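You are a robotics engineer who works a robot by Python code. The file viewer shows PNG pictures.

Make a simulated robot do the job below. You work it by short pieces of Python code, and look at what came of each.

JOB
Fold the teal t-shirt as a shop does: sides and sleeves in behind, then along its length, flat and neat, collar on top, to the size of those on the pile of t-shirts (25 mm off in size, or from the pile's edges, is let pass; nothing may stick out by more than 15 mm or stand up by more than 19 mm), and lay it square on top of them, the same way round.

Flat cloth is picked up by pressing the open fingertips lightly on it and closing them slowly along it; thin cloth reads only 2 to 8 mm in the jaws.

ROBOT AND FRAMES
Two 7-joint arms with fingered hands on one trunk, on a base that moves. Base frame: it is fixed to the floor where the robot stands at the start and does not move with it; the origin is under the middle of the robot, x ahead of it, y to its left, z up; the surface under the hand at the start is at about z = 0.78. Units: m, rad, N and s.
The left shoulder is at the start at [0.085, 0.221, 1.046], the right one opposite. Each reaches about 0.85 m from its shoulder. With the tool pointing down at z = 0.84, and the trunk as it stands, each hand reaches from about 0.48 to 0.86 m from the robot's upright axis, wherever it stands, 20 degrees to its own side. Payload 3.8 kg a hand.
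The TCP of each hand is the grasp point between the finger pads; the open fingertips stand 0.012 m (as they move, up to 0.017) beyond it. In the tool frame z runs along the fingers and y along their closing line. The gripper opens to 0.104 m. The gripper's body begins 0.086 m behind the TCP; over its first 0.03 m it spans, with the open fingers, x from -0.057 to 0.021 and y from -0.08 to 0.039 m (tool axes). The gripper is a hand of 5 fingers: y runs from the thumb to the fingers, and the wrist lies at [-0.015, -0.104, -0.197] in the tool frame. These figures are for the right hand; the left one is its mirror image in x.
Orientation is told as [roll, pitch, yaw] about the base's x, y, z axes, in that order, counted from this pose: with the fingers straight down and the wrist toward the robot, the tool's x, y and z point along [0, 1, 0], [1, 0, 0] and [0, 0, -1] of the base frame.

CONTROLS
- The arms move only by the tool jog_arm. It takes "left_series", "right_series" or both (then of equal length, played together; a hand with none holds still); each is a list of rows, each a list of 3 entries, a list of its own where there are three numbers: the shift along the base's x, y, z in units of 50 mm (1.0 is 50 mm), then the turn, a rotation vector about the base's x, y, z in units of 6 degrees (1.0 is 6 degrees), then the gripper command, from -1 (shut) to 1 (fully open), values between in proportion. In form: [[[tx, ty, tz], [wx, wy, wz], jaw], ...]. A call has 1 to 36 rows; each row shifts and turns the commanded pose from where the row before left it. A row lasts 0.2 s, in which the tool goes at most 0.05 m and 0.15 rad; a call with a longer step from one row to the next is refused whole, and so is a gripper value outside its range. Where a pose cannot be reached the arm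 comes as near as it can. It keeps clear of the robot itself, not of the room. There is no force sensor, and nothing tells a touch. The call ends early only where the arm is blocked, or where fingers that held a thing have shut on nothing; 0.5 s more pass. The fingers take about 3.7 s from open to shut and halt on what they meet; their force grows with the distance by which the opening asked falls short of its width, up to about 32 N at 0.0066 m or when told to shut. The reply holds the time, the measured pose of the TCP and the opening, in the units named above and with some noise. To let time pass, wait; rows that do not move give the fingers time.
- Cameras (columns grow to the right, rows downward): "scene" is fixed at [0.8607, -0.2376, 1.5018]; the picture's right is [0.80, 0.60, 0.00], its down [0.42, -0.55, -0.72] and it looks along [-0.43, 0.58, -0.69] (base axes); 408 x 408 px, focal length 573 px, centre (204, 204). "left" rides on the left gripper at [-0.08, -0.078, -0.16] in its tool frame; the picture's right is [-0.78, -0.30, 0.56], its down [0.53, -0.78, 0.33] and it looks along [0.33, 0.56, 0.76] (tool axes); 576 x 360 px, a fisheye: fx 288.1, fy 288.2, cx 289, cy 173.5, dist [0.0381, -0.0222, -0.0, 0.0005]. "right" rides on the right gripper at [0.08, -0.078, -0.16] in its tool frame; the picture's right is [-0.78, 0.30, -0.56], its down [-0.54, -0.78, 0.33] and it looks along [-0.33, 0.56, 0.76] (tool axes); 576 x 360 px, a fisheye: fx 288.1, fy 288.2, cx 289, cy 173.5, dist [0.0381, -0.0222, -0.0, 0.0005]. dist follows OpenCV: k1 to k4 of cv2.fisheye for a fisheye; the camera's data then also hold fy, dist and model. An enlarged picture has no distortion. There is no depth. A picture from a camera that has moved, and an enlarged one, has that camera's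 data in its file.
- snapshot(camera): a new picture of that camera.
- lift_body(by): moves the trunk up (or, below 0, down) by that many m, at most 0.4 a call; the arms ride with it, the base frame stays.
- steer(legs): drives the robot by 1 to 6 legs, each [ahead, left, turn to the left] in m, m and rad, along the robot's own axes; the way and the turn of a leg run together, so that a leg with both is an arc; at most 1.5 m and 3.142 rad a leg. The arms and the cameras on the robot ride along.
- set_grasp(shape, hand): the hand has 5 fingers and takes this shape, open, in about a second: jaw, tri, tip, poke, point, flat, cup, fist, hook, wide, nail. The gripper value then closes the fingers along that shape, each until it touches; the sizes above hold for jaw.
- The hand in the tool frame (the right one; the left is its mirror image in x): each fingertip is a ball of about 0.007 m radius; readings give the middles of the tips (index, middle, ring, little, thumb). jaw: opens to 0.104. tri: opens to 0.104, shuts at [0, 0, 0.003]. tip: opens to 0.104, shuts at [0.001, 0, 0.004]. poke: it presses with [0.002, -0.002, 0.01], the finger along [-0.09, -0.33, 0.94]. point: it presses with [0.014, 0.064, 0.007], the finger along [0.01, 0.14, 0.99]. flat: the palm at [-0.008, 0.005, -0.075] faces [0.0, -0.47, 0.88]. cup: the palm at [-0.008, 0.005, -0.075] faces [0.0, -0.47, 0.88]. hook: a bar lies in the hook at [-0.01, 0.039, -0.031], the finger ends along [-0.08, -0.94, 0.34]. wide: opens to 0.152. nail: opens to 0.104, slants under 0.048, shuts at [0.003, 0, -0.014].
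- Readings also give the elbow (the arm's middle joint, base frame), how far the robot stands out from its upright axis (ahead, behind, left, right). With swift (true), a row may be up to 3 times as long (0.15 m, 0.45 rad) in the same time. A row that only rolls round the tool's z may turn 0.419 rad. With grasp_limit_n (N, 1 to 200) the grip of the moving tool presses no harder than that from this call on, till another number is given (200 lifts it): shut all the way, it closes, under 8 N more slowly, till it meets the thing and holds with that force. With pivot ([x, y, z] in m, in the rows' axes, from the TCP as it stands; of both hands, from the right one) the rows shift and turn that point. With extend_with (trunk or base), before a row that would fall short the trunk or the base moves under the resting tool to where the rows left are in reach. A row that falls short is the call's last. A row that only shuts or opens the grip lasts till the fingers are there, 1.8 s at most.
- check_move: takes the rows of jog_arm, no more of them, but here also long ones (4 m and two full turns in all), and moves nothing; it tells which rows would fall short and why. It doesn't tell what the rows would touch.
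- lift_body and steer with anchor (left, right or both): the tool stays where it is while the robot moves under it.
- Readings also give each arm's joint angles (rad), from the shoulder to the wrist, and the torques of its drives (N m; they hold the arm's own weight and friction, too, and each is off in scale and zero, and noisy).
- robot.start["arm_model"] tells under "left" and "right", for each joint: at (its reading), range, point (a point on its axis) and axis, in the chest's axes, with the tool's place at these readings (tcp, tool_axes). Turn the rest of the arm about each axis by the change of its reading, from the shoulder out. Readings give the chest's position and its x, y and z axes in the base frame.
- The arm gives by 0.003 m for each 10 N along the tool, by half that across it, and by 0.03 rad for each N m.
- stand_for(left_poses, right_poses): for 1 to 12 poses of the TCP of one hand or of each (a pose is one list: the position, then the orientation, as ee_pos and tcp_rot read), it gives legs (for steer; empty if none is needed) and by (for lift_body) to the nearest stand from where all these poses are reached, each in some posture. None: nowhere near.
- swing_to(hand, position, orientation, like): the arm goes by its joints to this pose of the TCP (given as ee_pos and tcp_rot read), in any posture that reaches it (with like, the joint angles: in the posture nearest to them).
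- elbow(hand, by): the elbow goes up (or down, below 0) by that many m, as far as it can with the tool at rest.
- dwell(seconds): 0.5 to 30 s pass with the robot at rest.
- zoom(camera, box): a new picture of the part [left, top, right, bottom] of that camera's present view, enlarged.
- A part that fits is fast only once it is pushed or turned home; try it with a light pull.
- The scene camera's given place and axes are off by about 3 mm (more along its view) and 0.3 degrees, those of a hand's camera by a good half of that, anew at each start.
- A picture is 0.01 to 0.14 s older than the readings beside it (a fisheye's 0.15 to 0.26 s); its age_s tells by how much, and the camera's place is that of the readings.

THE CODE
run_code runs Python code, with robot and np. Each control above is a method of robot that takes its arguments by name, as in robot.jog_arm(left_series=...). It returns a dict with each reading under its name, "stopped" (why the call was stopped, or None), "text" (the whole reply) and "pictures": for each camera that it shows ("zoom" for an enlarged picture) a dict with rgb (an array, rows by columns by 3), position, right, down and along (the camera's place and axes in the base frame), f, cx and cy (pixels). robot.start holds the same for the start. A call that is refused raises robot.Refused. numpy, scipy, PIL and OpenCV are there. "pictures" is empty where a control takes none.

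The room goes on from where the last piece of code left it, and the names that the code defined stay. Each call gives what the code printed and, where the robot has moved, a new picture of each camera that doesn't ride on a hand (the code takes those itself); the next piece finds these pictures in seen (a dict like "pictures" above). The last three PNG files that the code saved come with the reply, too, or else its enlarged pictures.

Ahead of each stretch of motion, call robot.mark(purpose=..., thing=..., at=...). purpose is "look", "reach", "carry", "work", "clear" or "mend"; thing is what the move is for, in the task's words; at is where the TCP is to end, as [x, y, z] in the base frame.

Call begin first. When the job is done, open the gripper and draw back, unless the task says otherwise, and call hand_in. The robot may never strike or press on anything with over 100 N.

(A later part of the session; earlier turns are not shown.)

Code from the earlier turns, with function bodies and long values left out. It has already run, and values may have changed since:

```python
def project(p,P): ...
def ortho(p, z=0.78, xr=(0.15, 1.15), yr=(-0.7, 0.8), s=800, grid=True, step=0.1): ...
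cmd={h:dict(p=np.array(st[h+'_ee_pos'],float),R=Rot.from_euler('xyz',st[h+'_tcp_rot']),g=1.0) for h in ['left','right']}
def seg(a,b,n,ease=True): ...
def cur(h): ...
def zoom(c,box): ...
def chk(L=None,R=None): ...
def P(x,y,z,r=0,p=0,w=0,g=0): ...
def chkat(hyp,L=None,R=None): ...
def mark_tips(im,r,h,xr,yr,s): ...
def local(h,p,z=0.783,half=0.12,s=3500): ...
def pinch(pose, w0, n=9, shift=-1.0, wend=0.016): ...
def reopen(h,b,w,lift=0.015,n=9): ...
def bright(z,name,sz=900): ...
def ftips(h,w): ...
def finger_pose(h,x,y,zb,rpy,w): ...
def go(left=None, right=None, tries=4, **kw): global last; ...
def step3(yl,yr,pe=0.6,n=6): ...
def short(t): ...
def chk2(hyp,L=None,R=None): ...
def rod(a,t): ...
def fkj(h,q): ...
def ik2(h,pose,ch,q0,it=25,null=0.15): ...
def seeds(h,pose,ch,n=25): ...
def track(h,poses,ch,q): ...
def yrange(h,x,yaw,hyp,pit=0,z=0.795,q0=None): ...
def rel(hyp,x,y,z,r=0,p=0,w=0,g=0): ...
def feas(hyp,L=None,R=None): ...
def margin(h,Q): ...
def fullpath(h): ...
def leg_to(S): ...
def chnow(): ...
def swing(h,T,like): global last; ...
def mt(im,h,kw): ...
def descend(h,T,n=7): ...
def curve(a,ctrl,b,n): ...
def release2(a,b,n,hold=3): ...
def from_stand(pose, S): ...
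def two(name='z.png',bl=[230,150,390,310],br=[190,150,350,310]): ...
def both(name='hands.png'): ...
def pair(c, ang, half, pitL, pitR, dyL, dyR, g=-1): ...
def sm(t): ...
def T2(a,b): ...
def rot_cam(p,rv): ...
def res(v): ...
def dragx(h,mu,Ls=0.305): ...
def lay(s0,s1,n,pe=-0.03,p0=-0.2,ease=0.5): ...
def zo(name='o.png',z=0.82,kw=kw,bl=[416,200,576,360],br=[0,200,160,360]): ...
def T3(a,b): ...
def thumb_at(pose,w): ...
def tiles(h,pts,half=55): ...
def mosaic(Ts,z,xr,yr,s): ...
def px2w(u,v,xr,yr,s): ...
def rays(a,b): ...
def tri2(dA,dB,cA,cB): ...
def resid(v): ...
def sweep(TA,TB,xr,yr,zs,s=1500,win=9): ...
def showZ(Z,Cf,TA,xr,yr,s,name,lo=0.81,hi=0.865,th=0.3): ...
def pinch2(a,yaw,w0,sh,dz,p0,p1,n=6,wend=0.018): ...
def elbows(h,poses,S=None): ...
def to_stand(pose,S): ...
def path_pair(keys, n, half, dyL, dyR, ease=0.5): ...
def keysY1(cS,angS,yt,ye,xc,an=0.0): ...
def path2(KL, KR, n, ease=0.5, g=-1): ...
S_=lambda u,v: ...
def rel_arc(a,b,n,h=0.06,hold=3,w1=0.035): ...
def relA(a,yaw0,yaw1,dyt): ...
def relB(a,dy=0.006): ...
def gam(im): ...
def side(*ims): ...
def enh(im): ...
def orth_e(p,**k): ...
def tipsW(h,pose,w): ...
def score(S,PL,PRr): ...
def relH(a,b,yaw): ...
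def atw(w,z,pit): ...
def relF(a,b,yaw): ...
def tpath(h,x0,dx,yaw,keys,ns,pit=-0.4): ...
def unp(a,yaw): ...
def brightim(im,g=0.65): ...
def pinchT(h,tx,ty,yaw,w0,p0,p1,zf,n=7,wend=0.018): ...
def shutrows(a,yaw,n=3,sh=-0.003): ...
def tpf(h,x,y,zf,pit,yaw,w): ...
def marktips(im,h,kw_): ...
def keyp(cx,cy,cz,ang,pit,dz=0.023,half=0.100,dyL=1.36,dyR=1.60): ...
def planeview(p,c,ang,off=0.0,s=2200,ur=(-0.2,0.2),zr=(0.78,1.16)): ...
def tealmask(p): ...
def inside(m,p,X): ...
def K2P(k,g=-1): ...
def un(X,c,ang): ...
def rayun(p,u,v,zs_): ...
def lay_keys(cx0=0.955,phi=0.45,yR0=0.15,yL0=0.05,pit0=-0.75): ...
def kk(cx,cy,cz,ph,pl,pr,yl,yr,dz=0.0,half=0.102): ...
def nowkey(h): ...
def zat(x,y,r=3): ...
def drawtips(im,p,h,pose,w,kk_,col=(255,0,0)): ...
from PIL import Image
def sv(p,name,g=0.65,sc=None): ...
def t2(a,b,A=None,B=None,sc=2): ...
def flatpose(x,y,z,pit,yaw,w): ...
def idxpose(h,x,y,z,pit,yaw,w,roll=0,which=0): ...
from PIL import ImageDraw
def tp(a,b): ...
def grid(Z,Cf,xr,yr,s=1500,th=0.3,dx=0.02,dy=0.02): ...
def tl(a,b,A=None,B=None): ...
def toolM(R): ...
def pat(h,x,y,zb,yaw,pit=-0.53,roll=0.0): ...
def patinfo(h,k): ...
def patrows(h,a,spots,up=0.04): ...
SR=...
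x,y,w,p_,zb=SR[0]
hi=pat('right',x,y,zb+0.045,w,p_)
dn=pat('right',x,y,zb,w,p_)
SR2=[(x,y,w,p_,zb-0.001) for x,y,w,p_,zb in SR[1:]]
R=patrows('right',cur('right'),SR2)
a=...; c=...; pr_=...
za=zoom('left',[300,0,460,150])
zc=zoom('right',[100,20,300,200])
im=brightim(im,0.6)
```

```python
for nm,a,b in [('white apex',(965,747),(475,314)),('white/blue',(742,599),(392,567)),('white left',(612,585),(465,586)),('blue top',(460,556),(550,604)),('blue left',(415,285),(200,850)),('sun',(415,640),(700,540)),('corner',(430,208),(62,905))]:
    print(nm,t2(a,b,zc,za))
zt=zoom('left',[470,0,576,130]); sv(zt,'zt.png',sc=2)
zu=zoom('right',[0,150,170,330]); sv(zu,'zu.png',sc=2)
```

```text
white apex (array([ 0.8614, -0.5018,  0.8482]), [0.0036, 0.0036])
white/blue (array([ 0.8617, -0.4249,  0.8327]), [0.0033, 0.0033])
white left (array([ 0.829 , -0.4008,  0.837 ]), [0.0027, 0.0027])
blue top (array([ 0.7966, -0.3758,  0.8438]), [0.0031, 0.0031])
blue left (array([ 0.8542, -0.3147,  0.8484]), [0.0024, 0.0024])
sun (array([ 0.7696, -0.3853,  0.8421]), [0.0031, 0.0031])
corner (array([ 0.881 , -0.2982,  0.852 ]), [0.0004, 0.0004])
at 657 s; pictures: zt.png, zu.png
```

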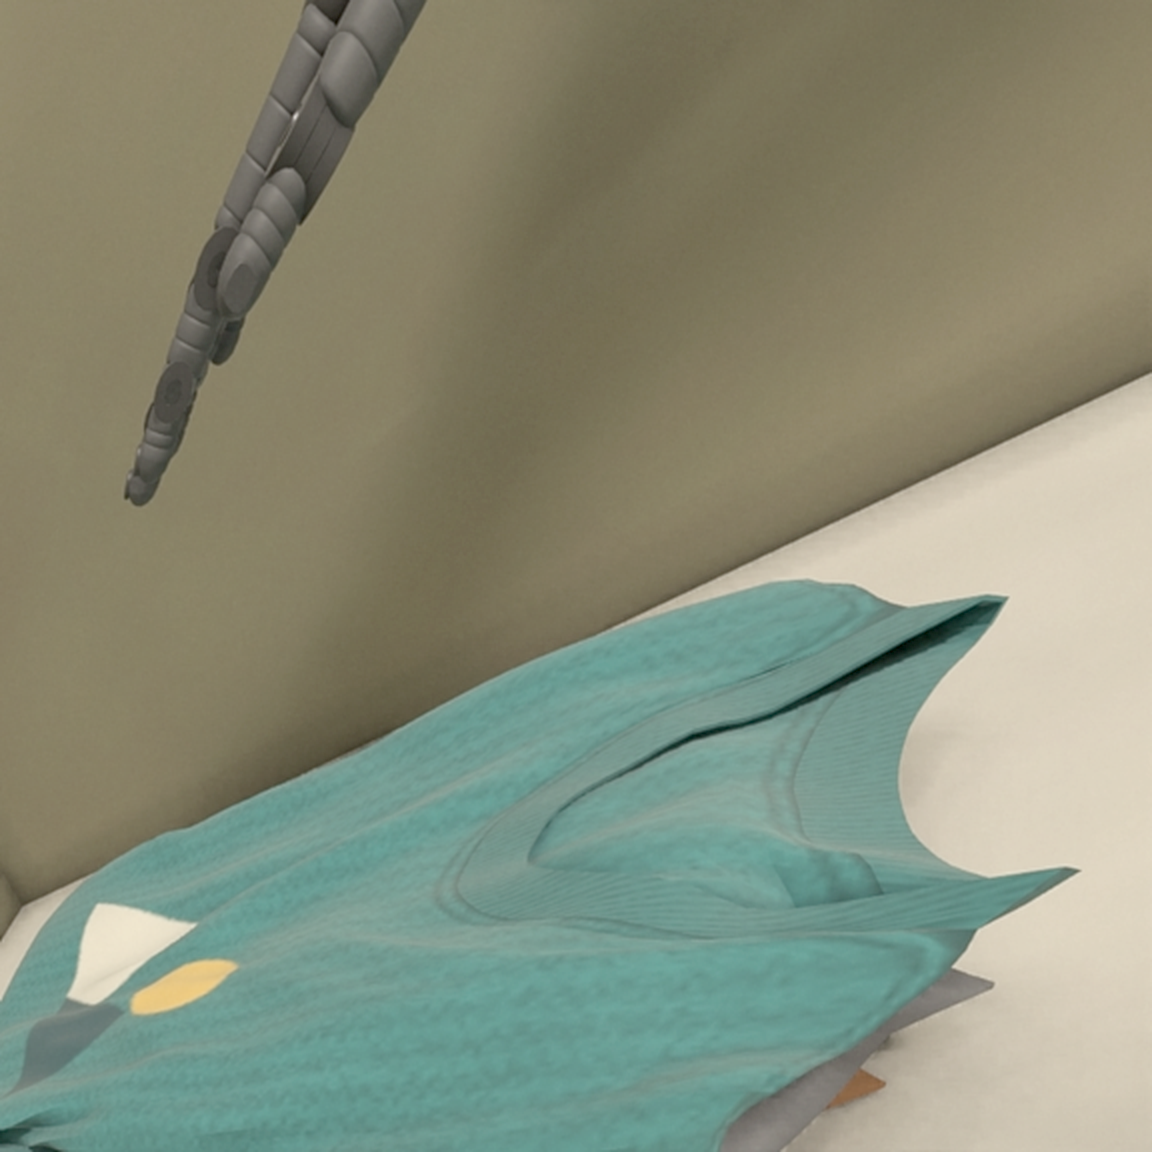

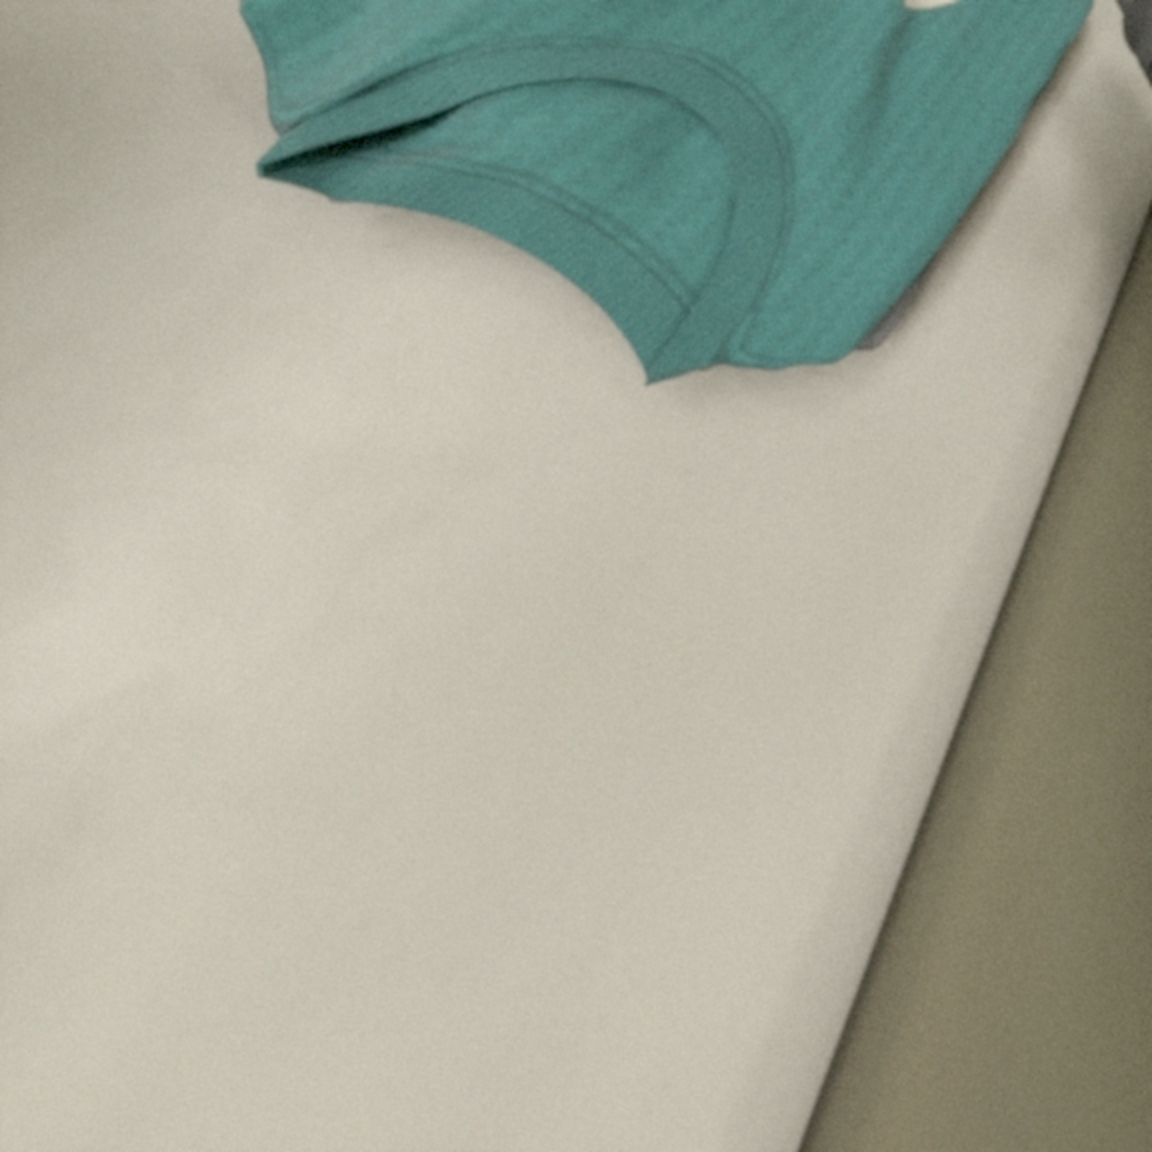

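```python
a=cur('left')
for (x,y,yaw,pit,zb) in [(0.87,-0.20,-1.35,-0.46,0.808),(0.87,-0.20,-1.2,-0.55,0.82),(0.87,-0.20,-1.2,-0.62,0.835),(0.88,-0.19,-1.0,-0.6,0.83)]:
    k=pat('left',x,y,zb,yaw,pit)
    print(patinfo('left',k)); print(chk(seg(a,k,9),None)[:150],elbows('left',[k]))
```

```text
{'idx': [0.846, -0.195, 0.818], 'mid': [0.87, -0.2, 0.815], 'ring': [0.89, -0.186, 0.815], 'lit': [0.906, -0.157, 0.816], 'thumb': [0.808, -0.157, 0.819], 'palm': [0.843, -0.088, 0.82], 'cam': [0.732, 0.002, 0.86], 'wrist': [0.816, 0.061, 0.881]}
every row is in reach [([0.54, 0.23, 0.91], np.float64(0.0))]
{'idx': [0.846, -0.199, 0.829], 'mid': [0.87, -0.2, 0.827], 'ring': [0.888, -0.183, 0.826], 'lit': [0.899, -0.152, 0.825], 'thumb': [0.802, -0.166, 0.826], 'palm': [0.826, -0.094, 0.822], 'cam': [0.703, -0.018, 0.851], 'wrist': [0.776, 0.055, 0.869]}
every row is in reach [([0.52, 0.26, 0.92], np.float64(0.0))]
{'idx': [0.846, -0.198, 0.843], 'mid': [0.87, -0.2, 0.842], 'ring': [0.888, -0.183, 0.84], 'lit': [0.899, -0.152, 0.838], 'thumb': [0.802, -0.167, 0.837], 'palm': [0.827, -0.094, 0.829], 'cam': [0.702, -0.017, 0.85], 'wrist': [0.775, 0.057, 0.865]}
every row is in reach [([0.57, 0.22, 1.06], np.float64(0.0))]
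{'idx': [0.856, -0.193, 0.838], 'mid': [0.88, -0.19, 0.837], 'ring': [0.894, -0.17, 0.836], 'lit': [0.899, -0.137, 0.834], 'thumb': [0.807, -0.171, 0.833], 'palm': [0.816, -0.095, 0.826], 'cam': [0.679, -0.044, 0.849], 'wrist': [0.736, 0.043, 0.865]}
every row is in reach [([0.54, 0.27, 1.0], np.float64(0.0))]
at 657 s; pictures: scene
```

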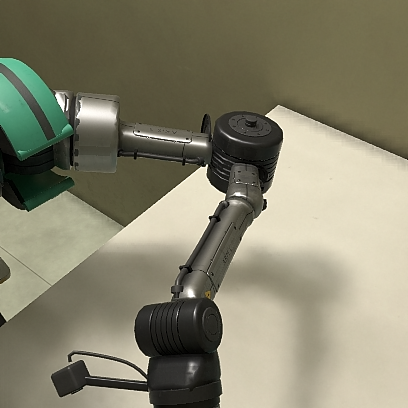

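```python
k=pat('left',0.88,-0.19,0.82,-1.15,-0.5); print(patinfo('left',k))
L=seg(a,k,8); c=chk(L,None); print(c,elbows('left',[k]))
def profile(h,name,yref,xr=(0.54,0.96),zr=(0.775,0.885),s=2700,pts=None):
    # rectified side view on the plane y=yref, from zoom tiles
    import cv2
    W=int((xr[1]-xr[0])*s); H=int((zr[1]-zr[0])*s)
    X,Zz=np.meshgrid(xr[1]-np.arange(W)/s,zr[1]-np.arange(H)/s)
    Pw=np.stack([X,np.full_like(X,yref),Zz],-1).reshape(-1,3)
    out=np.zeros((H*W,3),np.uint8); best=np.full(H*W,9.)
    for p in pts:
        d=Pw-np.array(p['position']); zc_=d@np.array(p['along'])
        u=p['cx']+p['f']*(d@np.array(p['right']))/zc_; v=p['cy']+p['f']*(d@np.array(p['down']))/zc_
        hh,ww=p['rgb'].shape[:2]
        ok=(zc_>0)&(u>0)&(u<ww-1)&(v>0)&(v<hh-1); sc=np.maximum(abs(u-ww/2),abs(v-hh/2))/p['f']/10+300/p['f']
        m=ok&(sc<best)
        im=cv2.remap(p['rgb'],u.reshape(H,W).astype(np.float32),v.reshape(H,W).astype(np.float32),cv2.INTER_CUBIC).reshape(-1,3)
        out[m]=im[m]; best[m]=sc[m]
    im=brightim(Image.fromarray(out.reshape(H,W,3)),0.65); d=ImageDraw.Draw(im)
    for z in np.arange(0.78,zr[1],0.01):
        yy=(zr[1]-z)*s; d.line([0,yy,W,yy],fill=(255,255,0) if round(z*100)%5==0 else (200,200,200),width=1) if z>0.825 else d.line([0,yy,25,yy],fill='red'); d.text((2,yy-11),'%.2f'%z,fill='red')
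    for x in np.arange(0.55,xr[1],0.05):
        xx=(xr[1]-x)*s; d.line([xx,H-15,xx,H],fill='red'); d.text((xx+2,H-12),'%.2f'%x,fill='red')
    return im
if 'every row' in c:
    robot.mark(purpose='look',thing="teal t-shirt: its height over the pile",at=list(np.round(k[0],3)))
    r=go(L,None)
    pl_,pr_=both('s15.png')
    for q in [(0.92,-0.3,0.85),(0.75,-0.3,0.85),(0.58,-0.3,0.85)]: print(project(pl_,np.array(q)))
```

```text
{'idx': [0.856, -0.19, 0.829], 'mid': [0.88, -0.19, 0.827], 'ring': [0.897, -0.172, 0.827], 'lit': [0.907, -0.14, 0.827], 'thumb': [0.81, -0.16, 0.828], 'palm': [0.831, -0.086, 0.828], 'cam': [0.704, -0.018, 0.862], 'wrist': [0.774, 0.058, 0.882]}
every row is in reach [([0.53, 0.27, 0.94], np.float64(0.0))]
t 658.9 stopped None
left [0.8362, -0.1159, 0.7582] [0.003, -0.502, -1.157] w 0.0 elb [0.522, 0.2681, 0.9261] cmd [ 0.8366 -0.1179  0.7595]
right [0.6805, -0.5435, 0.9686] [-0.002, -0.101, 0.15] w 0.096 elb [0.2511, -0.614, 1.0481] cmd [ 0.68  -0.545  0.97 ]
base [0.1851, -0.0913, -0.149] chest [0.2311, -0.0968, 1.0571] [-0.138, 0.319]
(np.float64(242.80567482828394), np.float64(65.59534051328177), np.True_)
(np.float64(360.02482192730287), np.float64(-22.675195502429176), np.True_)
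(np.float64(513.240818512023), np.float64(-101.33984302906953), np.True_)
at 659 s; pictures: scene, s15.png
```

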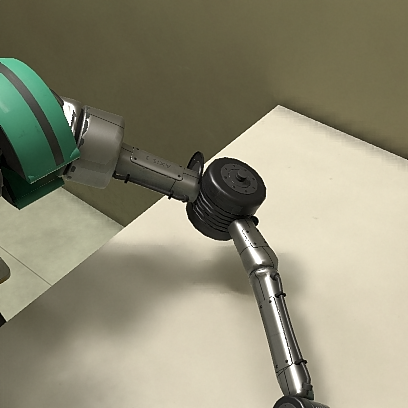

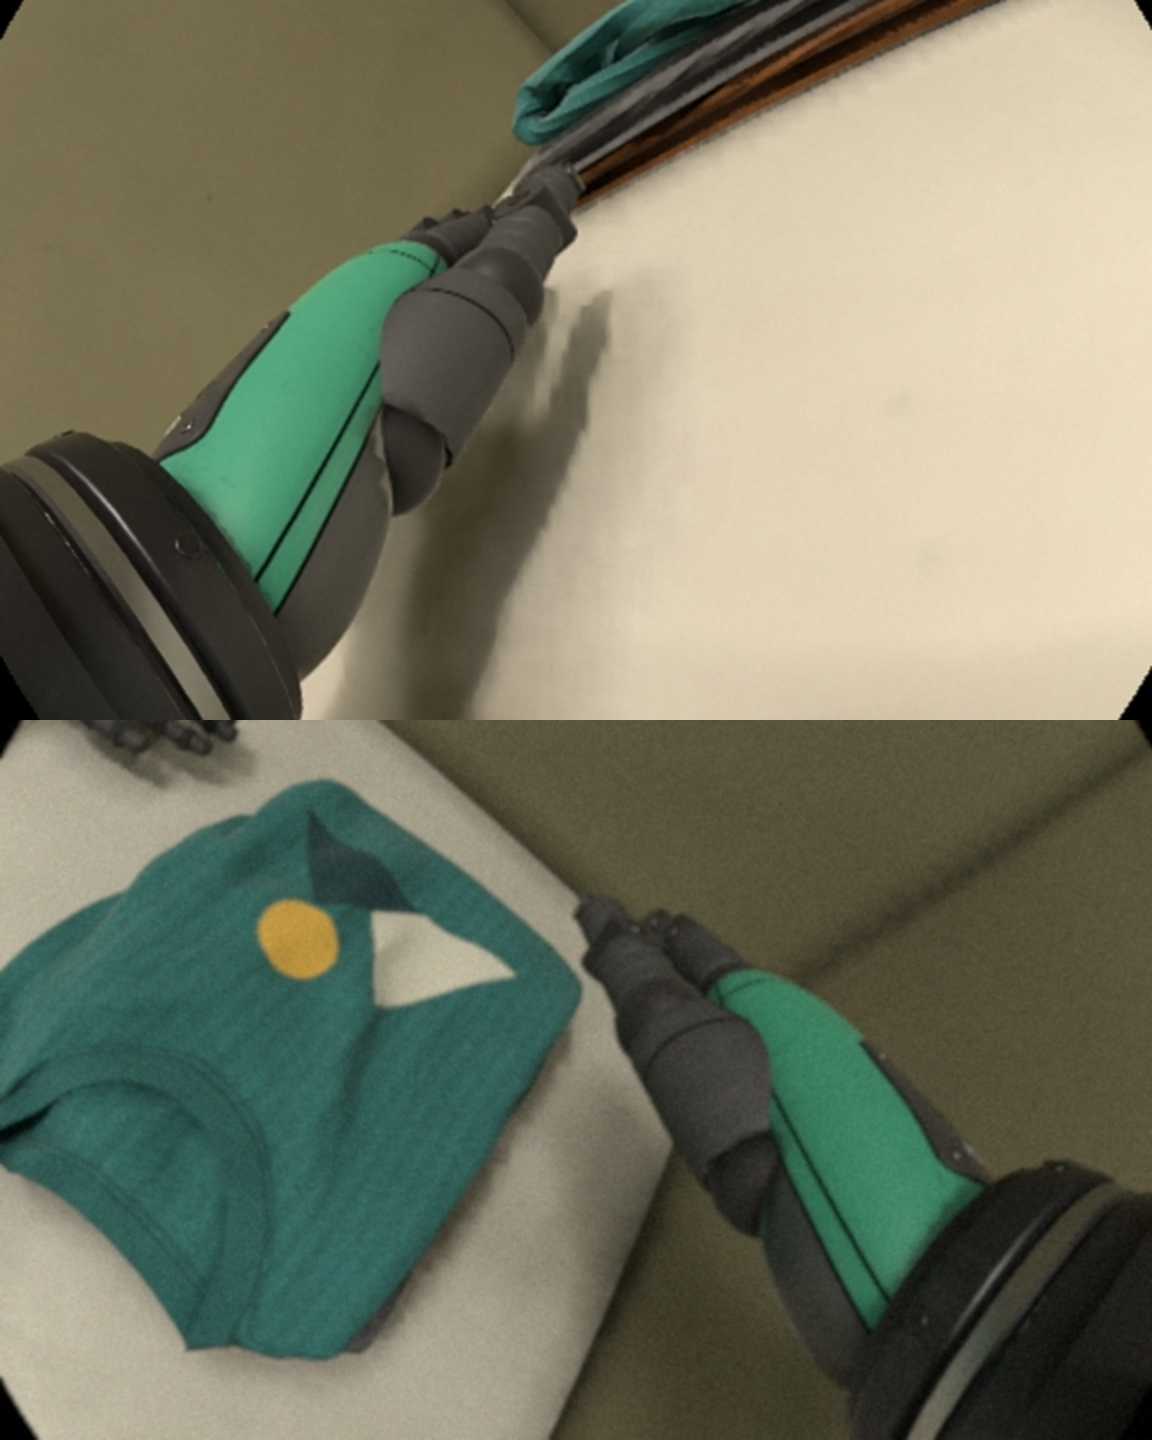

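```python
zs_=[]
for b in ([225,0,375,90],[300,0,500,12],[340,0,576,8],[200,0,576,12]):
    try:
        zs_.append(zoom('left',b))
    except Exception as e: print(b,e)
im=profile('left','p',-0.29,pts=zs_); im.save('prof.png')
sv(zs_[-1],'za.png',sc=2); sv(zs_[0],'zb.png',sc=2)
print(zs_[0]['position'])
```

```text
[ 0.7034 -0.0159  0.8596]
at 659 s; pictures: prof.png, za.png, zb.png
```

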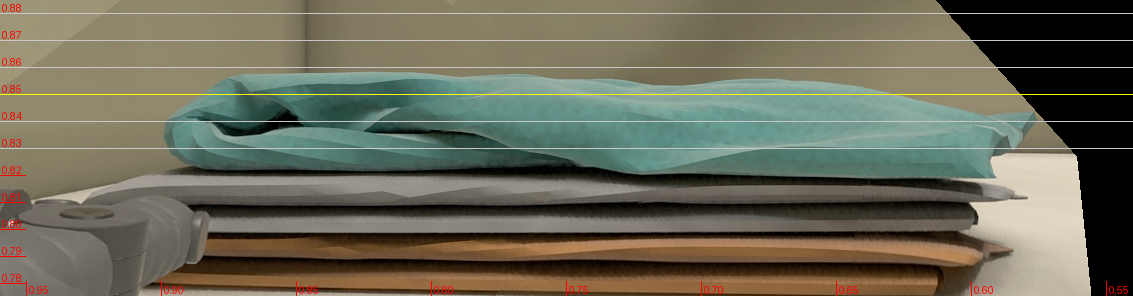

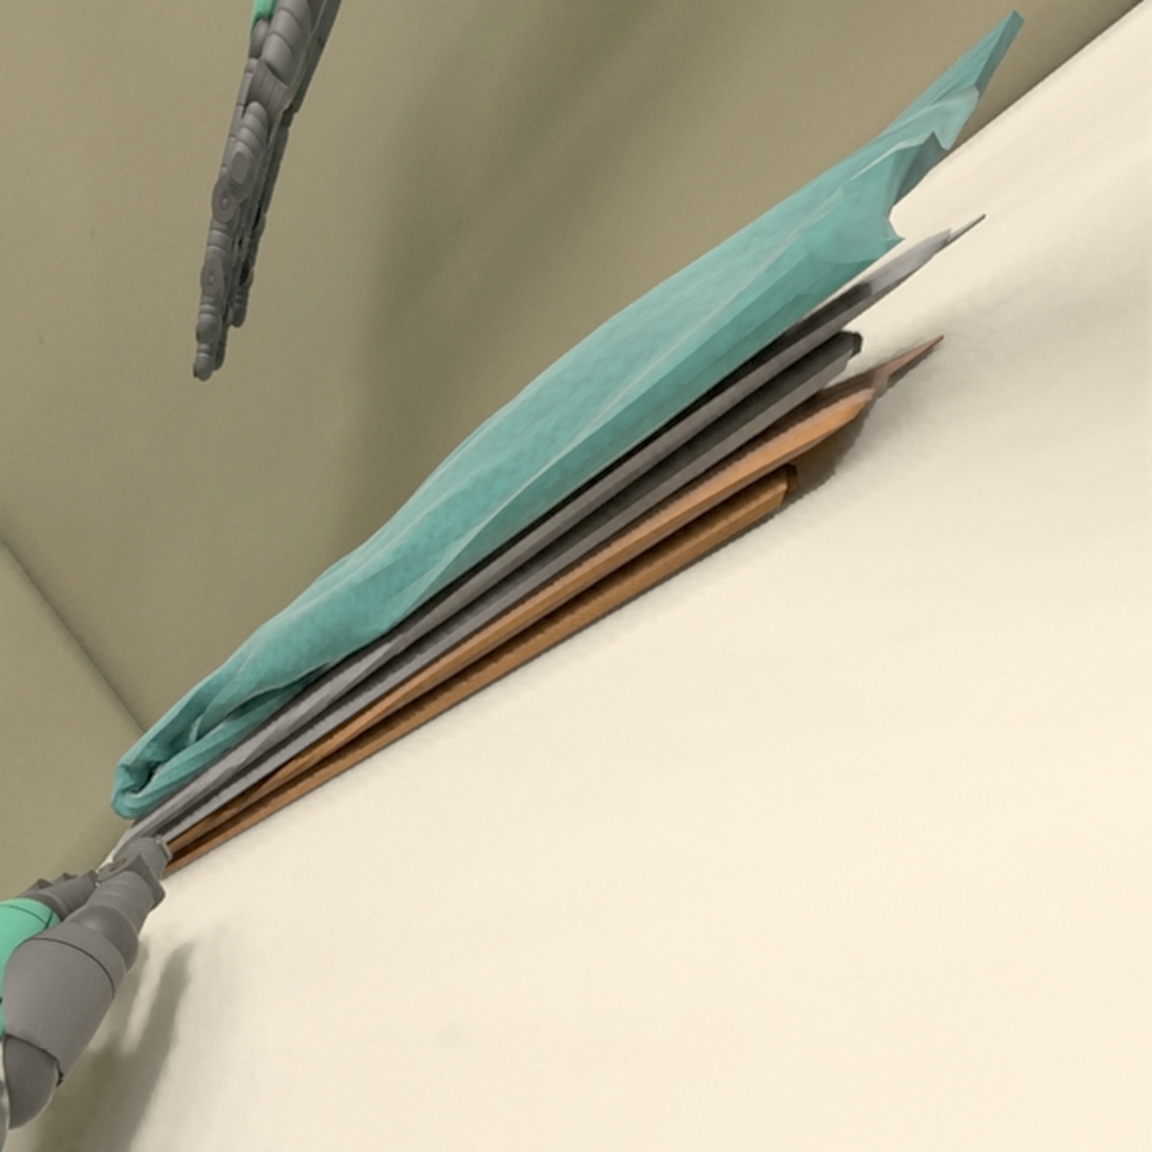

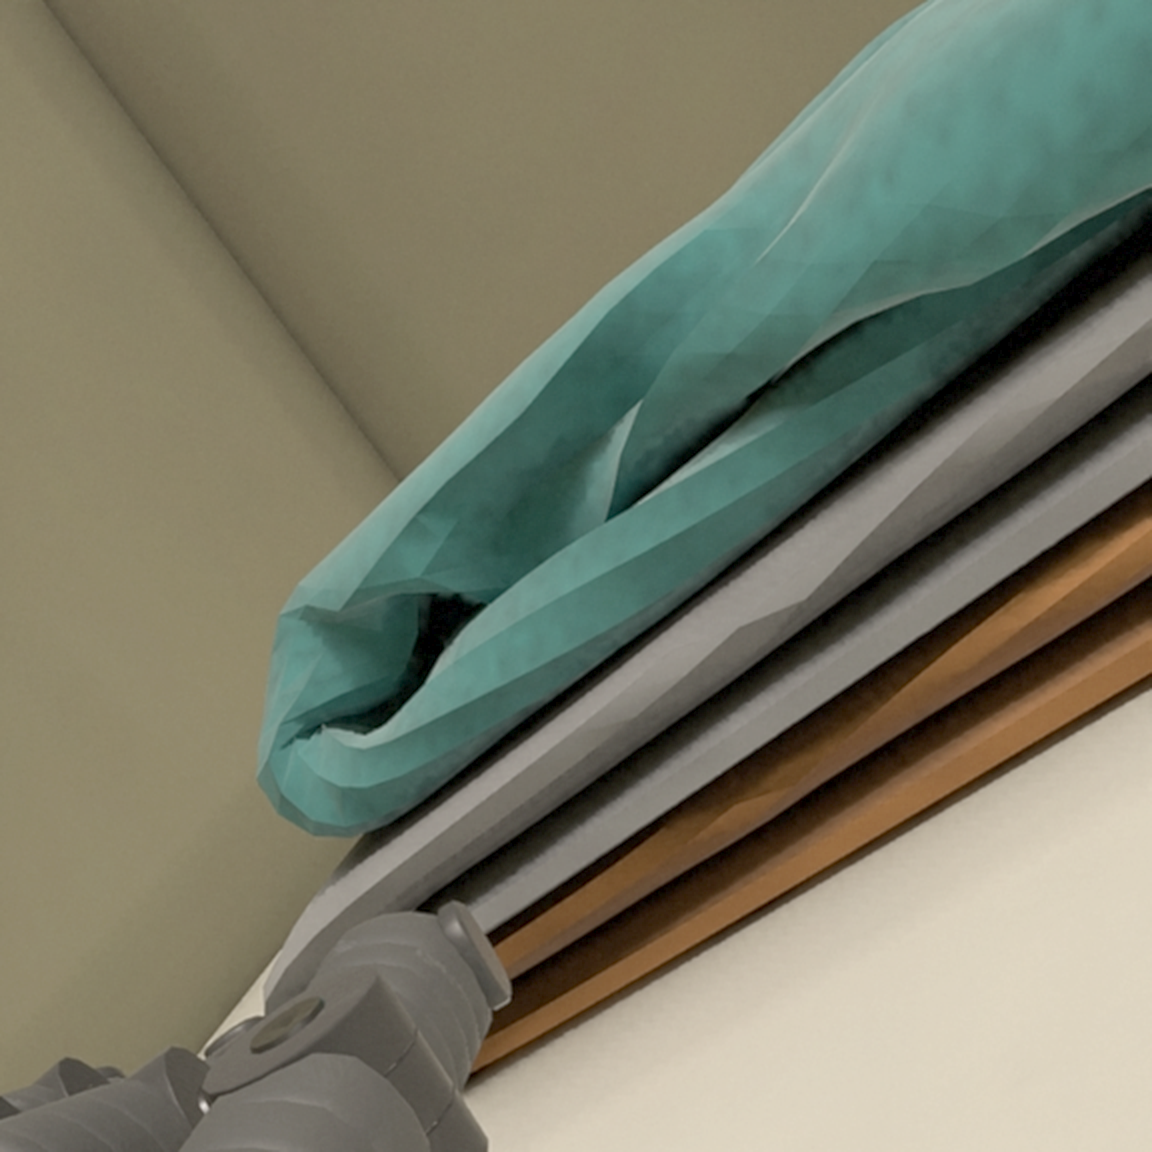

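```python
def prof(name='prof.png',yref=-0.29):
    zs_=[zoom('left',b) for b in ([225,0,375,90],[300,0,500,12],[340,0,576,8],[200,0,576,12])]
    im=profile('left','p',yref,pts=zs_); im.save(name); return im,zs_
prof0=im.copy()
a=cur('right'); a=(a[0],a[1],1)
yaw=0.25; pit=-0.44
hi=pat('right',0.895,-0.328,0.872,yaw,pit); d1=pat('right',0.895,-0.328,0.835,yaw,pit)
d2=pat('right',0.906,-0.315,0.831,yaw,pit); d3=pat('right',0.907,-0.314,0.8235,yaw,pit)
print(patinfo('right',d3))
R=curve(a,[0.79,-0.38,0.90],hi,10)+seg(hi,d1,3)+seg(d1,d2,3,ease=False)+seg(d2,d3,3)+[d3]*10
c=chk(None,R); print(c,elbows('right',[d3]))
if 'every row' in c:
    robot.mark(purpose='work',thing="teal t-shirt: smooth and press the far-left corner",at=list(np.round(d3[0],3)))
    r=go(None,R); print(r['right_joint torques'])
    im1,zs_=prof()
```

```text
{'idx': [0.892, -0.295, 0.833], 'mid': [0.907, -0.314, 0.83], 'ring': [0.903, -0.338, 0.831], 'lit': [0.885, -0.366, 0.833], 'thumb': [0.84, -0.278, 0.835], 'palm': [0.795, -0.34, 0.838], 'cam': [0.666, -0.283, 0.88], 'wrist': [0.651, -0.384, 0.902]}
every row is in reach [([0.37, -0.56, 0.94], np.float64(0.0))]
t 665.1 stopped None
left [0.8359, -0.1157, 0.7587] [0.005, -0.502, -1.157] w 0.0 elb [0.522, 0.2681, 0.9261] cmd [ 0.8366 -0.1179  0.7595]
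right [0.8196, -0.3231, 0.7697] [0.0, -0.45, 0.255] w 0.096 elb [0.3721, -0.5571, 0.9358] cmd [ 0.8197 -0.3258  0.7681]
base [0.1851, -0.0913, -0.149] chest [0.2305, -0.0966, 1.0571] [-0.138, 0.319]
[12.33, 1.36, 6.62, 2.6, -0.18, 0.0, -0.08]
at 665 s; pictures: scene, prof.png
```

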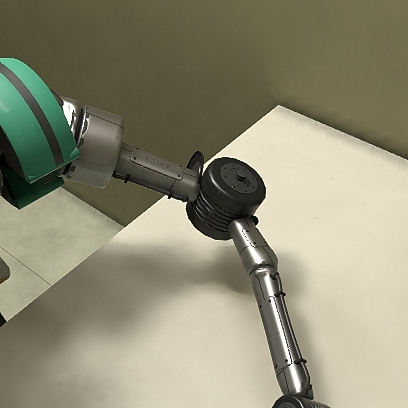

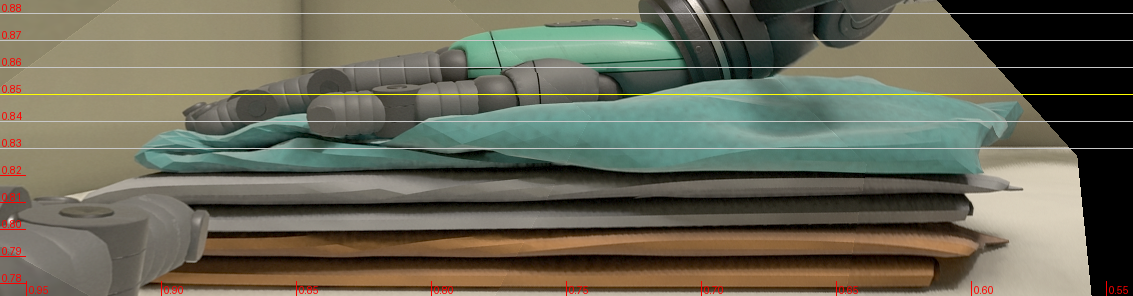

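```python
a=cur('right')
d4=pat('right',0.907,-0.314,0.821,yaw,-0.47)
R=seg(a,d4,3)+[d4]*16
r=go(None,R); print(r['right_joint torques'])
im1,zs_=prof()
up=pat('right',0.86,-0.32,0.885,0.2,-0.44)
r=go(None,curve(d4,d4[0]+np.array([0,0,0.05]),up,5))
im2,zs_=prof()
def stack(ims,name='prof.png'):
    W=ims[0].width; H=sum(i.height for i in ims); o=Image.new('RGB',(W,H)); y=0
    for i in ims: o.paste(i,(0,y)); y+=i.height
    o.save(name)
stack([prof0,im1,im2])
```

```text
t 670.2 stopped None
left [0.8355, -0.1156, 0.7591] [0.007, -0.503, -1.157] w 0.0 elb [0.522, 0.2681, 0.9261] cmd [ 0.8366 -0.1179  0.7595]
right [0.8217, -0.3225, 0.7679] [0.0, -0.483, 0.251] w 0.0 elb [0.369, -0.555, 0.929] cmd [ 0.8216 -0.3253  0.763 ]
base [0.1851, -0.0913, -0.149] chest [0.23, -0.0965, 1.0571] [-0.138, 0.319]
[9.53, 1.96, 4.74, 2.1, -0.07, -0.39, -0.14]
t 671.7 stopped None
left [0.8363, -0.1157, 0.7581] [0.005, -0.503, -1.157] w 0.0 elb [0.522, 0.2681, 0.9261] cmd [ 0.8366 -0.1179  0.7595]
right [0.7728, -0.3252, 0.8289] [-0.007, -0.443, 0.202] w 0.096 elb [0.343, -0.5809, 0.9619] cmd [ 0.7723 -0.3274  0.8296]
base [0.1851, -0.0913, -0.149] chest [0.2311, -0.0968, 1.0571] [-0.138, 0.319]
at 672 s; pictures: scene, prof.png
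```

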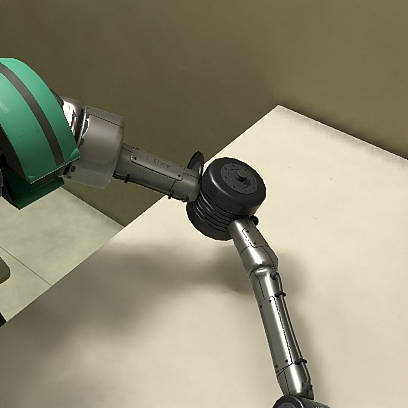

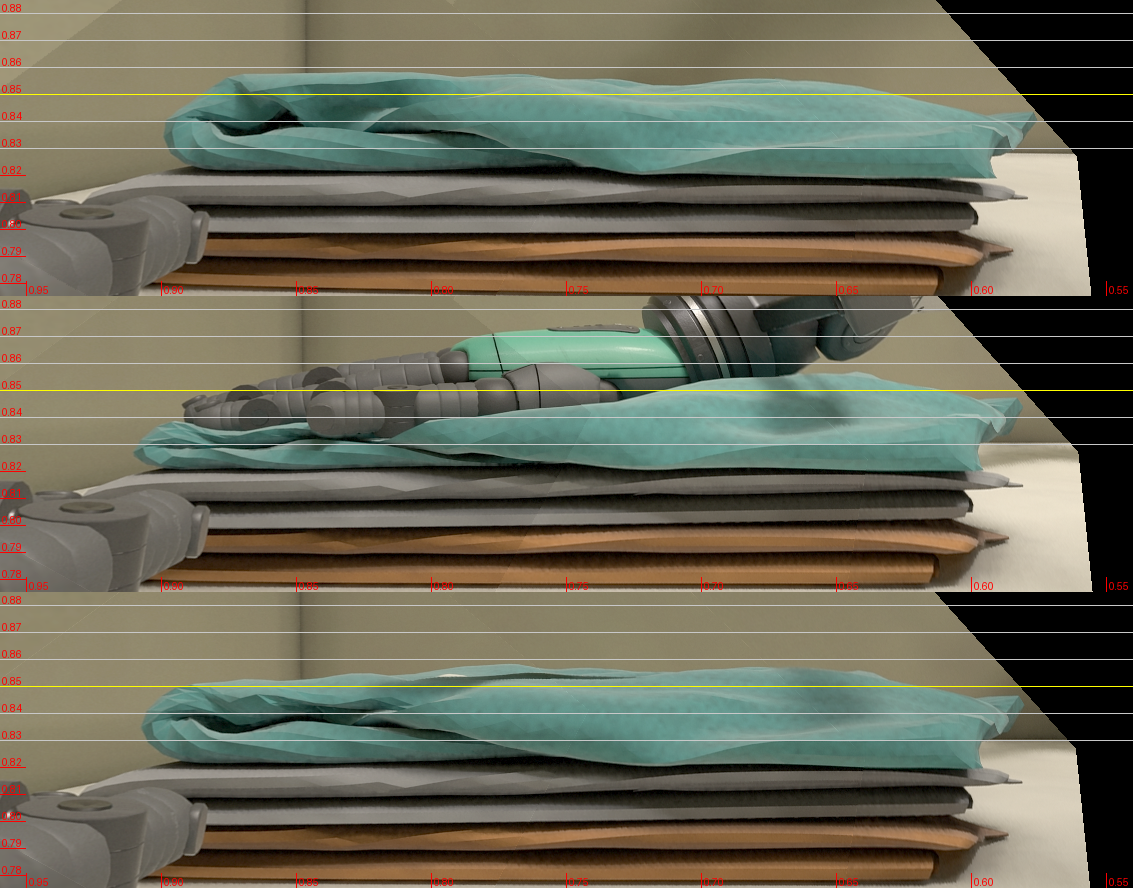

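```python
ia=profile('left','p',-0.29,xr=(0.56,0.76),zr=(0.81,0.875),s=5700,pts=zs_)
ib=profile('left','p',-0.29,xr=(0.72,0.92),zr=(0.81,0.875),s=5700,pts=zs_)
stack([ia,ib],'prof.png')
pl_,pr_=both('s16.png')
```

```text
at 672 s; pictures: prof.png, s16.png
```

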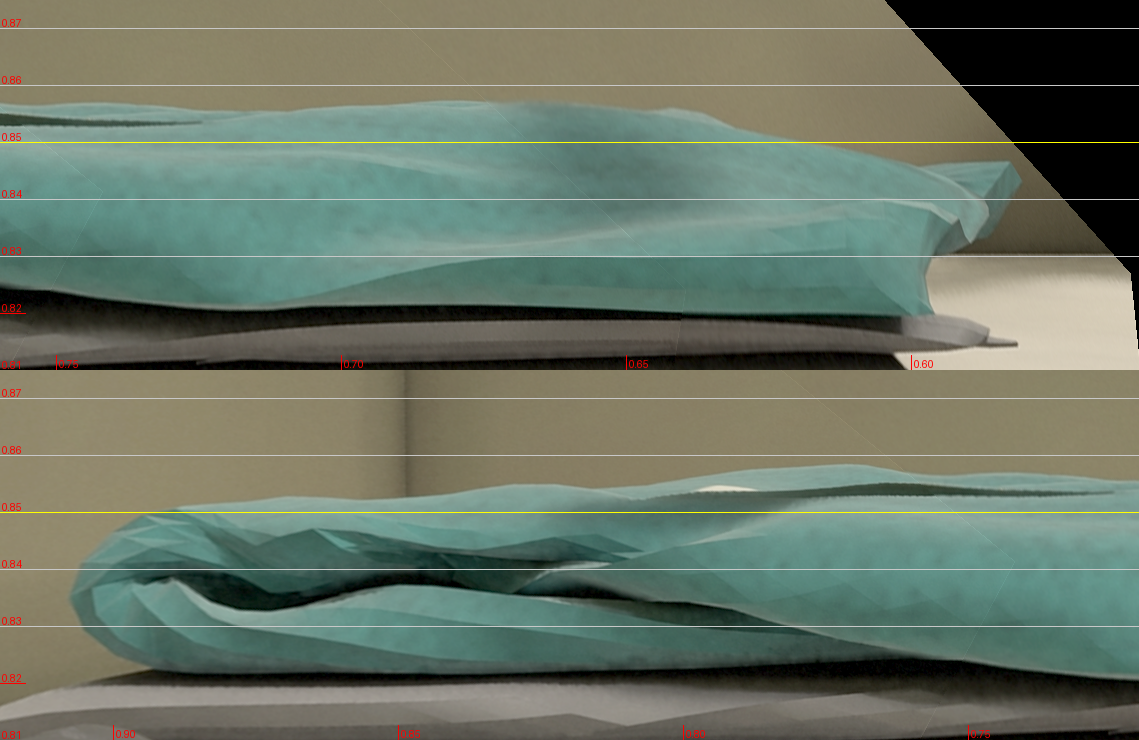

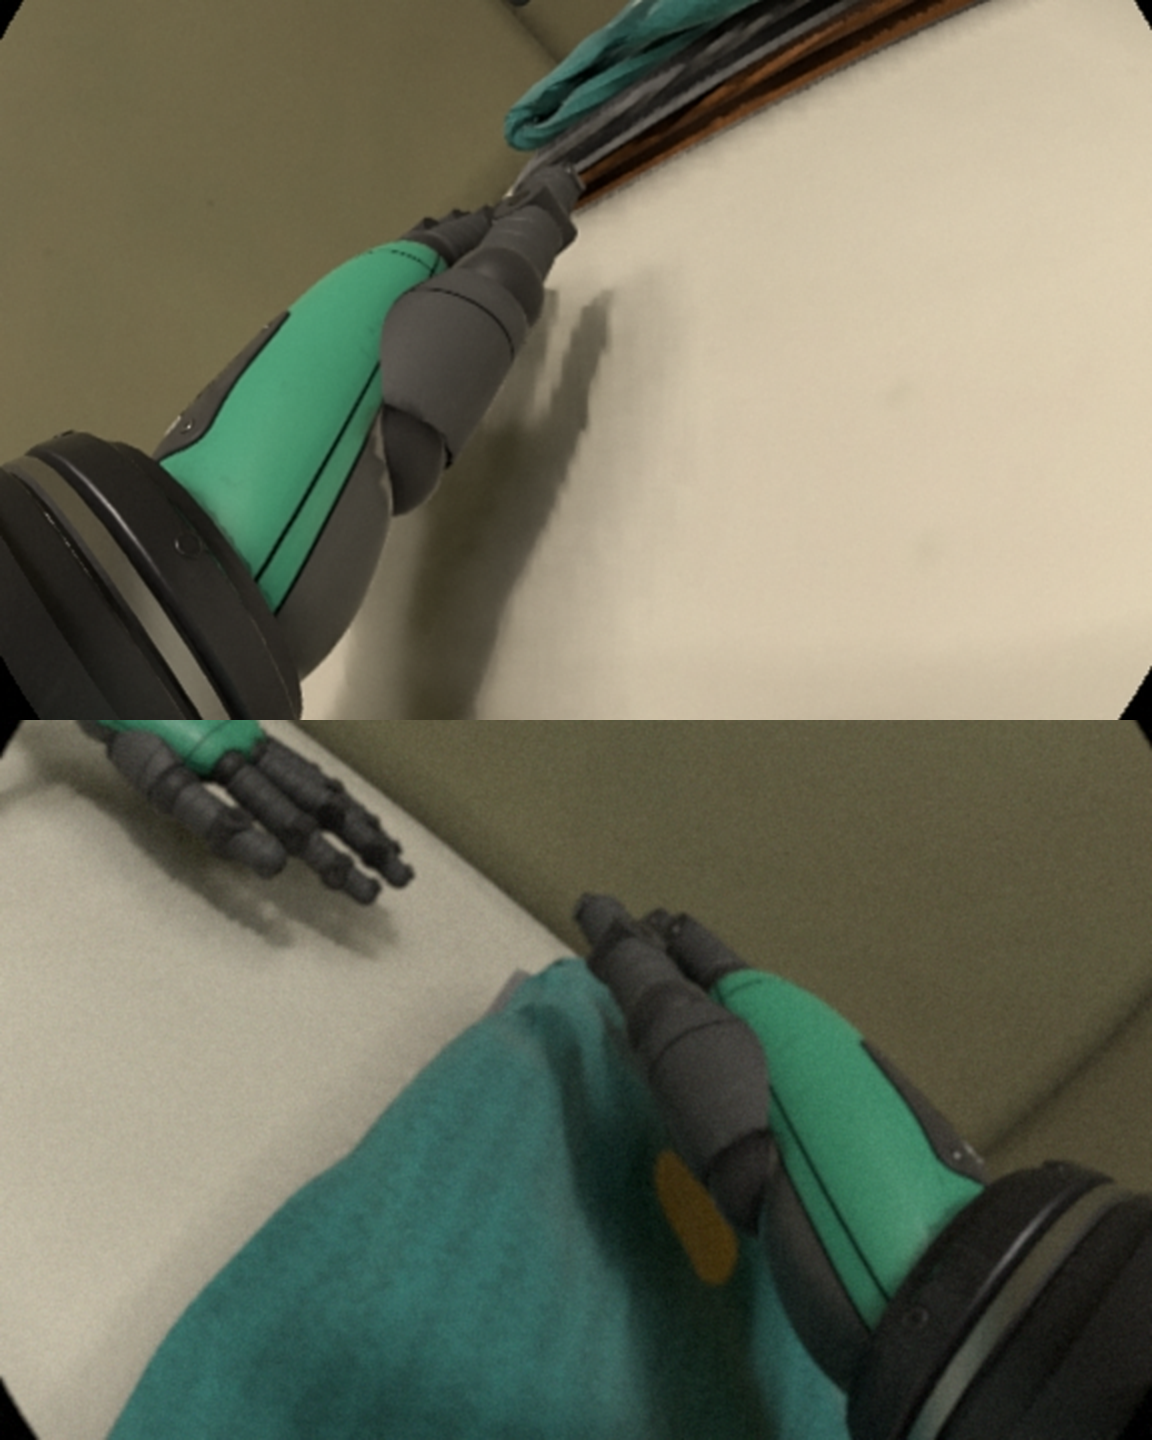

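```python
def smoothpress(h,a,x,y,yaw,dx,dy,pit=-0.46,zb=0.8225,hold=10,roll=0.0,up=0.045):
    hi=pat(h,x-dx,y-dy,zb+up,yaw,pit,roll); d1=pat(h,x-dx,y-dy,zb+0.012,yaw,pit,roll)
    d2=pat(h,x,y,zb+0.007,yaw,pit,roll); d3=pat(h,x,y,zb,yaw,pit,roll)
    rows=[]; a_hi=(a[0].copy(),a[1],1); a_hi[0][2]=max(a[0][2],min(hi[0][2],a[0][2]+up))
    if a_hi[0][2]-a[0][2]>0.005: rows+=seg(a,a_hi,2,ease=False)
    n=max(2,int(np.ceil(np.linalg.norm(hi[0]-a_hi[0])/0.035)),int(np.ceil((hi[1]*a_hi[1].inv()).magnitude()/0.11)))
    rows+=seg(a_hi,hi,n,ease=False)+seg(hi,d1,3)+seg(d1,d2,2,ease=False)+seg(d2,d3,2,ease=False)+[d3]*hold
    return rows,d3
a=cur('right')
RB,dB=smoothpress('right',a,0.815,-0.312,0.2,0.0,0.008)
print(patinfo('right',dB)); print(chk(None,RB)[:200])
for yw in (0.3,0.5,0.7):
    RA,dA=smoothpress('right',dB,0.705,-0.315,yw,-0.004,0.006,pit=-0.42,hold=2)
    print(yw,patinfo('right',dA)); print(chk(None,RB[:12]+RA)[:200],elbows('right',[dA]))
```

```text
{'idx': [0.801, -0.293, 0.832], 'mid': [0.815, -0.312, 0.83], 'ring': [0.81, -0.336, 0.829], 'lit': [0.79, -0.363, 0.831], 'thumb': [0.75, -0.273, 0.833], 'palm': [0.702, -0.333, 0.835], 'cam': [0.574, -0.269, 0.874], 'wrist': [0.554, -0.37, 0.896]}
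every row is in reach
0.3 {'idx': [0.689, -0.297, 0.833], 'mid': [0.705, -0.315, 0.83], 'ring': [0.703, -0.339, 0.83], 'lit': [0.686, -0.368, 0.832], 'thumb': [0.636, -0.282, 0.835], 'palm': [0.595, -0.347, 0.839], 'cam': [0.463, -0.295, 0.883], 'wrist': [0.454, -0.398, 0.906]}
every row is in reach [([0.23, -0.61, 1.01], np.float64(0.0))]
0.5 {'idx': [0.686, -0.3, 0.833], 'mid': [0.705, -0.315, 0.83], 'ring': [0.708, -0.339, 0.83], 'lit': [0.696, -0.371, 0.832], 'thumb': [0.631, -0.297, 0.835], 'palm': [0.603, -0.368, 0.839], 'cam': [0.464, -0.344, 0.883], 'wrist': [0.476, -0.446, 0.906]}
every row is in reach [([0.22, -0.61, 1.03], np.float64(0.0))]
0.7 {'idx': [0.683, -0.305, 0.833], 'mid': [0.705, -0.315, 0.83], 'ring': [0.712, -0.338, 0.83], 'lit': [0.708, -0.371, 0.832], 'thumb': [0.629, -0.312, 0.835], 'palm': [0.616, -0.387, 0.839], 'cam': [0.475, -0.391, 0.883], 'wrist': [0.506, -0.489, 0.906]}
every row is in reach [([0.23, -0.61, 1.03], np.float64(0.0))]
at 672 s; pictures: scene
```

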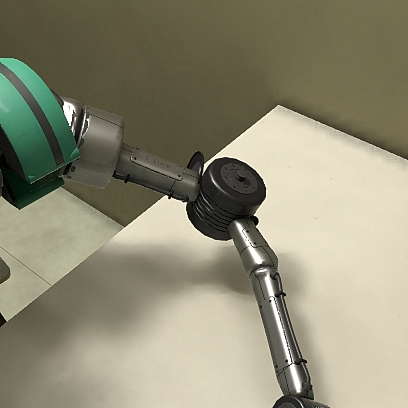

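```python
robot.mark(purpose='work',thing="teal t-shirt: smooth and press the left fold",at=list(np.round(dB[0],3)))
r=go(None,RB); print(r['right_joint torques'])
RA,dA=smoothpress('right',cur('right'),0.70,-0.318,0.3,-0.004,0.006,pit=-0.43,zb=0.8215,hold=10)
c=chk(None,RA); print(c)
if 'every row' in c:
    r=go(None,RA); print(r['right_joint torques'])
    im3,zs_=prof()
    a=cur('right'); k1=(a[0]+np.array([0,0,0.05]),a[1],1); k2=pat('right',0.915,-0.52,0.885,0.05,-0.46)
    R=seg(a,k1,2,ease=False)+seg(k1,k2,10)
    c=chk(None,R); print(c)
    if 'every row' in c:
        robot.mark(purpose='work',thing="teal t-shirt: smooth and press the far-right corner",at=[0.84,-0.52,0.767])
        r=go(None,R)
        im4,zs_=prof(); stack([im2,im3,im4])
```

```text
t 676.0 stopped None
left [0.8359, -0.1157, 0.7583] [0.005, -0.503, -1.157] w 0.0 elb [0.5219, 0.2673, 0.9261] cmd [ 0.8366 -0.1179  0.7595]
right [0.7292, -0.3178, 0.7688] [-0.003, -0.473, 0.201] w 0.096 elb [0.31, -0.585, 0.944] cmd [ 0.7285 -0.3191  0.7654]
base [0.1851, -0.0913, -0.149] chest [0.2301, -0.0968, 1.0582] [-0.138, 0.319]
[6.77, 2.63, 4.08, 3.6, 0.27, 0.12, -0.04]
every row is in reach
t 681.1 stopped None
left [0.8359, -0.1157, 0.7583] [0.005, -0.503, -1.157] w 0.0 elb [0.5219, 0.2673, 0.9261] cmd [ 0.8366 -0.1179  0.7595]
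right [0.6147, -0.3323, 0.7706] [-0.009, -0.454, 0.302] w 0.096 elb [0.225, -0.6128, 1.019] cmd [ 0.6128 -0.3343  0.767 ]
base [0.1851, -0.0913, -0.149] chest [0.2301, -0.0967, 1.0582] [-0.138, 0.319]
[3.41, 5.74, 3.24, 3.29, 0.39, 0.24, 0.07]
right hand would fall short: row 2 (row 2: joint 4 at its end (1 is at the shoulder); short by 0.009 m and 0.0 rad; another posture of the arm reaches the last pose; with extend_with the robot looks for a place from which the rows are in reach)
at 681 s; pictures: scene, prof.png
```

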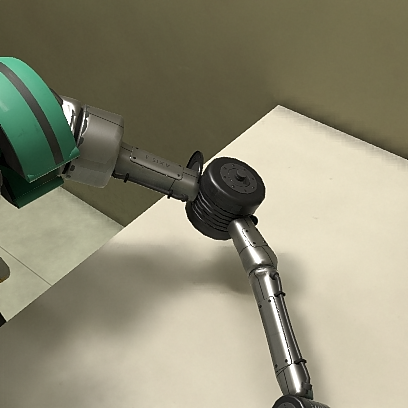

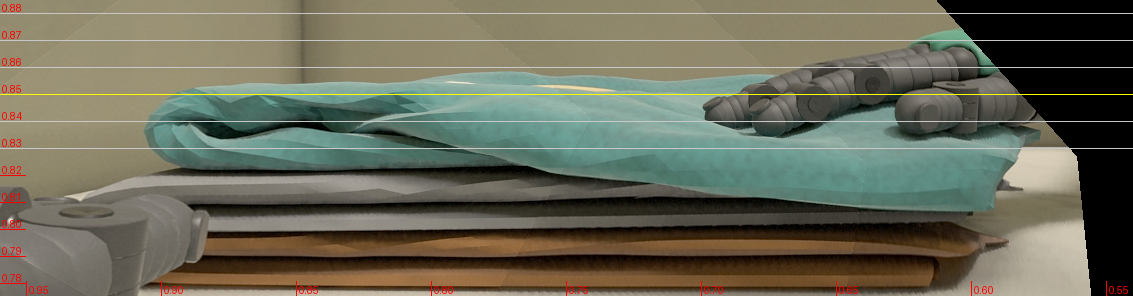

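```python
a=cur('right'); k1=(a[0]+np.array([0.0,0,0.02]),a[1],1); k1b=(a[0]+np.array([0.02,-0.005,0.05]),a[1],1); k2=pat('right',0.915,-0.52,0.885,0.05,-0.46)
R=[k1,k1b]+seg(k1b,k2,10)
c=chk(None,R); print(c)
if 'every row' in c:
    robot.mark(purpose='work',thing="teal t-shirt: smooth and press the far-right corner",at=[0.84,-0.52,0.767])
    r=go(None,R)
    im4,zs_=prof(); stack([im2,im3,im4])
    pl_,pr_=both('s17.png')
```

```text
every row is in reach
t 684.0 stopped None
left [0.8365, -0.1157, 0.758] [0.005, -0.501, -1.157] w 0.0 elb [0.5219, 0.2673, 0.9261] cmd [ 0.8366 -0.1179  0.7595]
right [0.8289, -0.512, 0.8268] [-0.003, -0.457, 0.051] w 0.096 elb [0.325, -0.5929, 0.983] cmd [ 0.8284 -0.5141  0.8279]
base [0.1851, -0.0913, -0.149] chest [0.2309, -0.0968, 1.0583] [-0.138, 0.319]
at 684 s; pictures: scene, prof.png, s17.png
```

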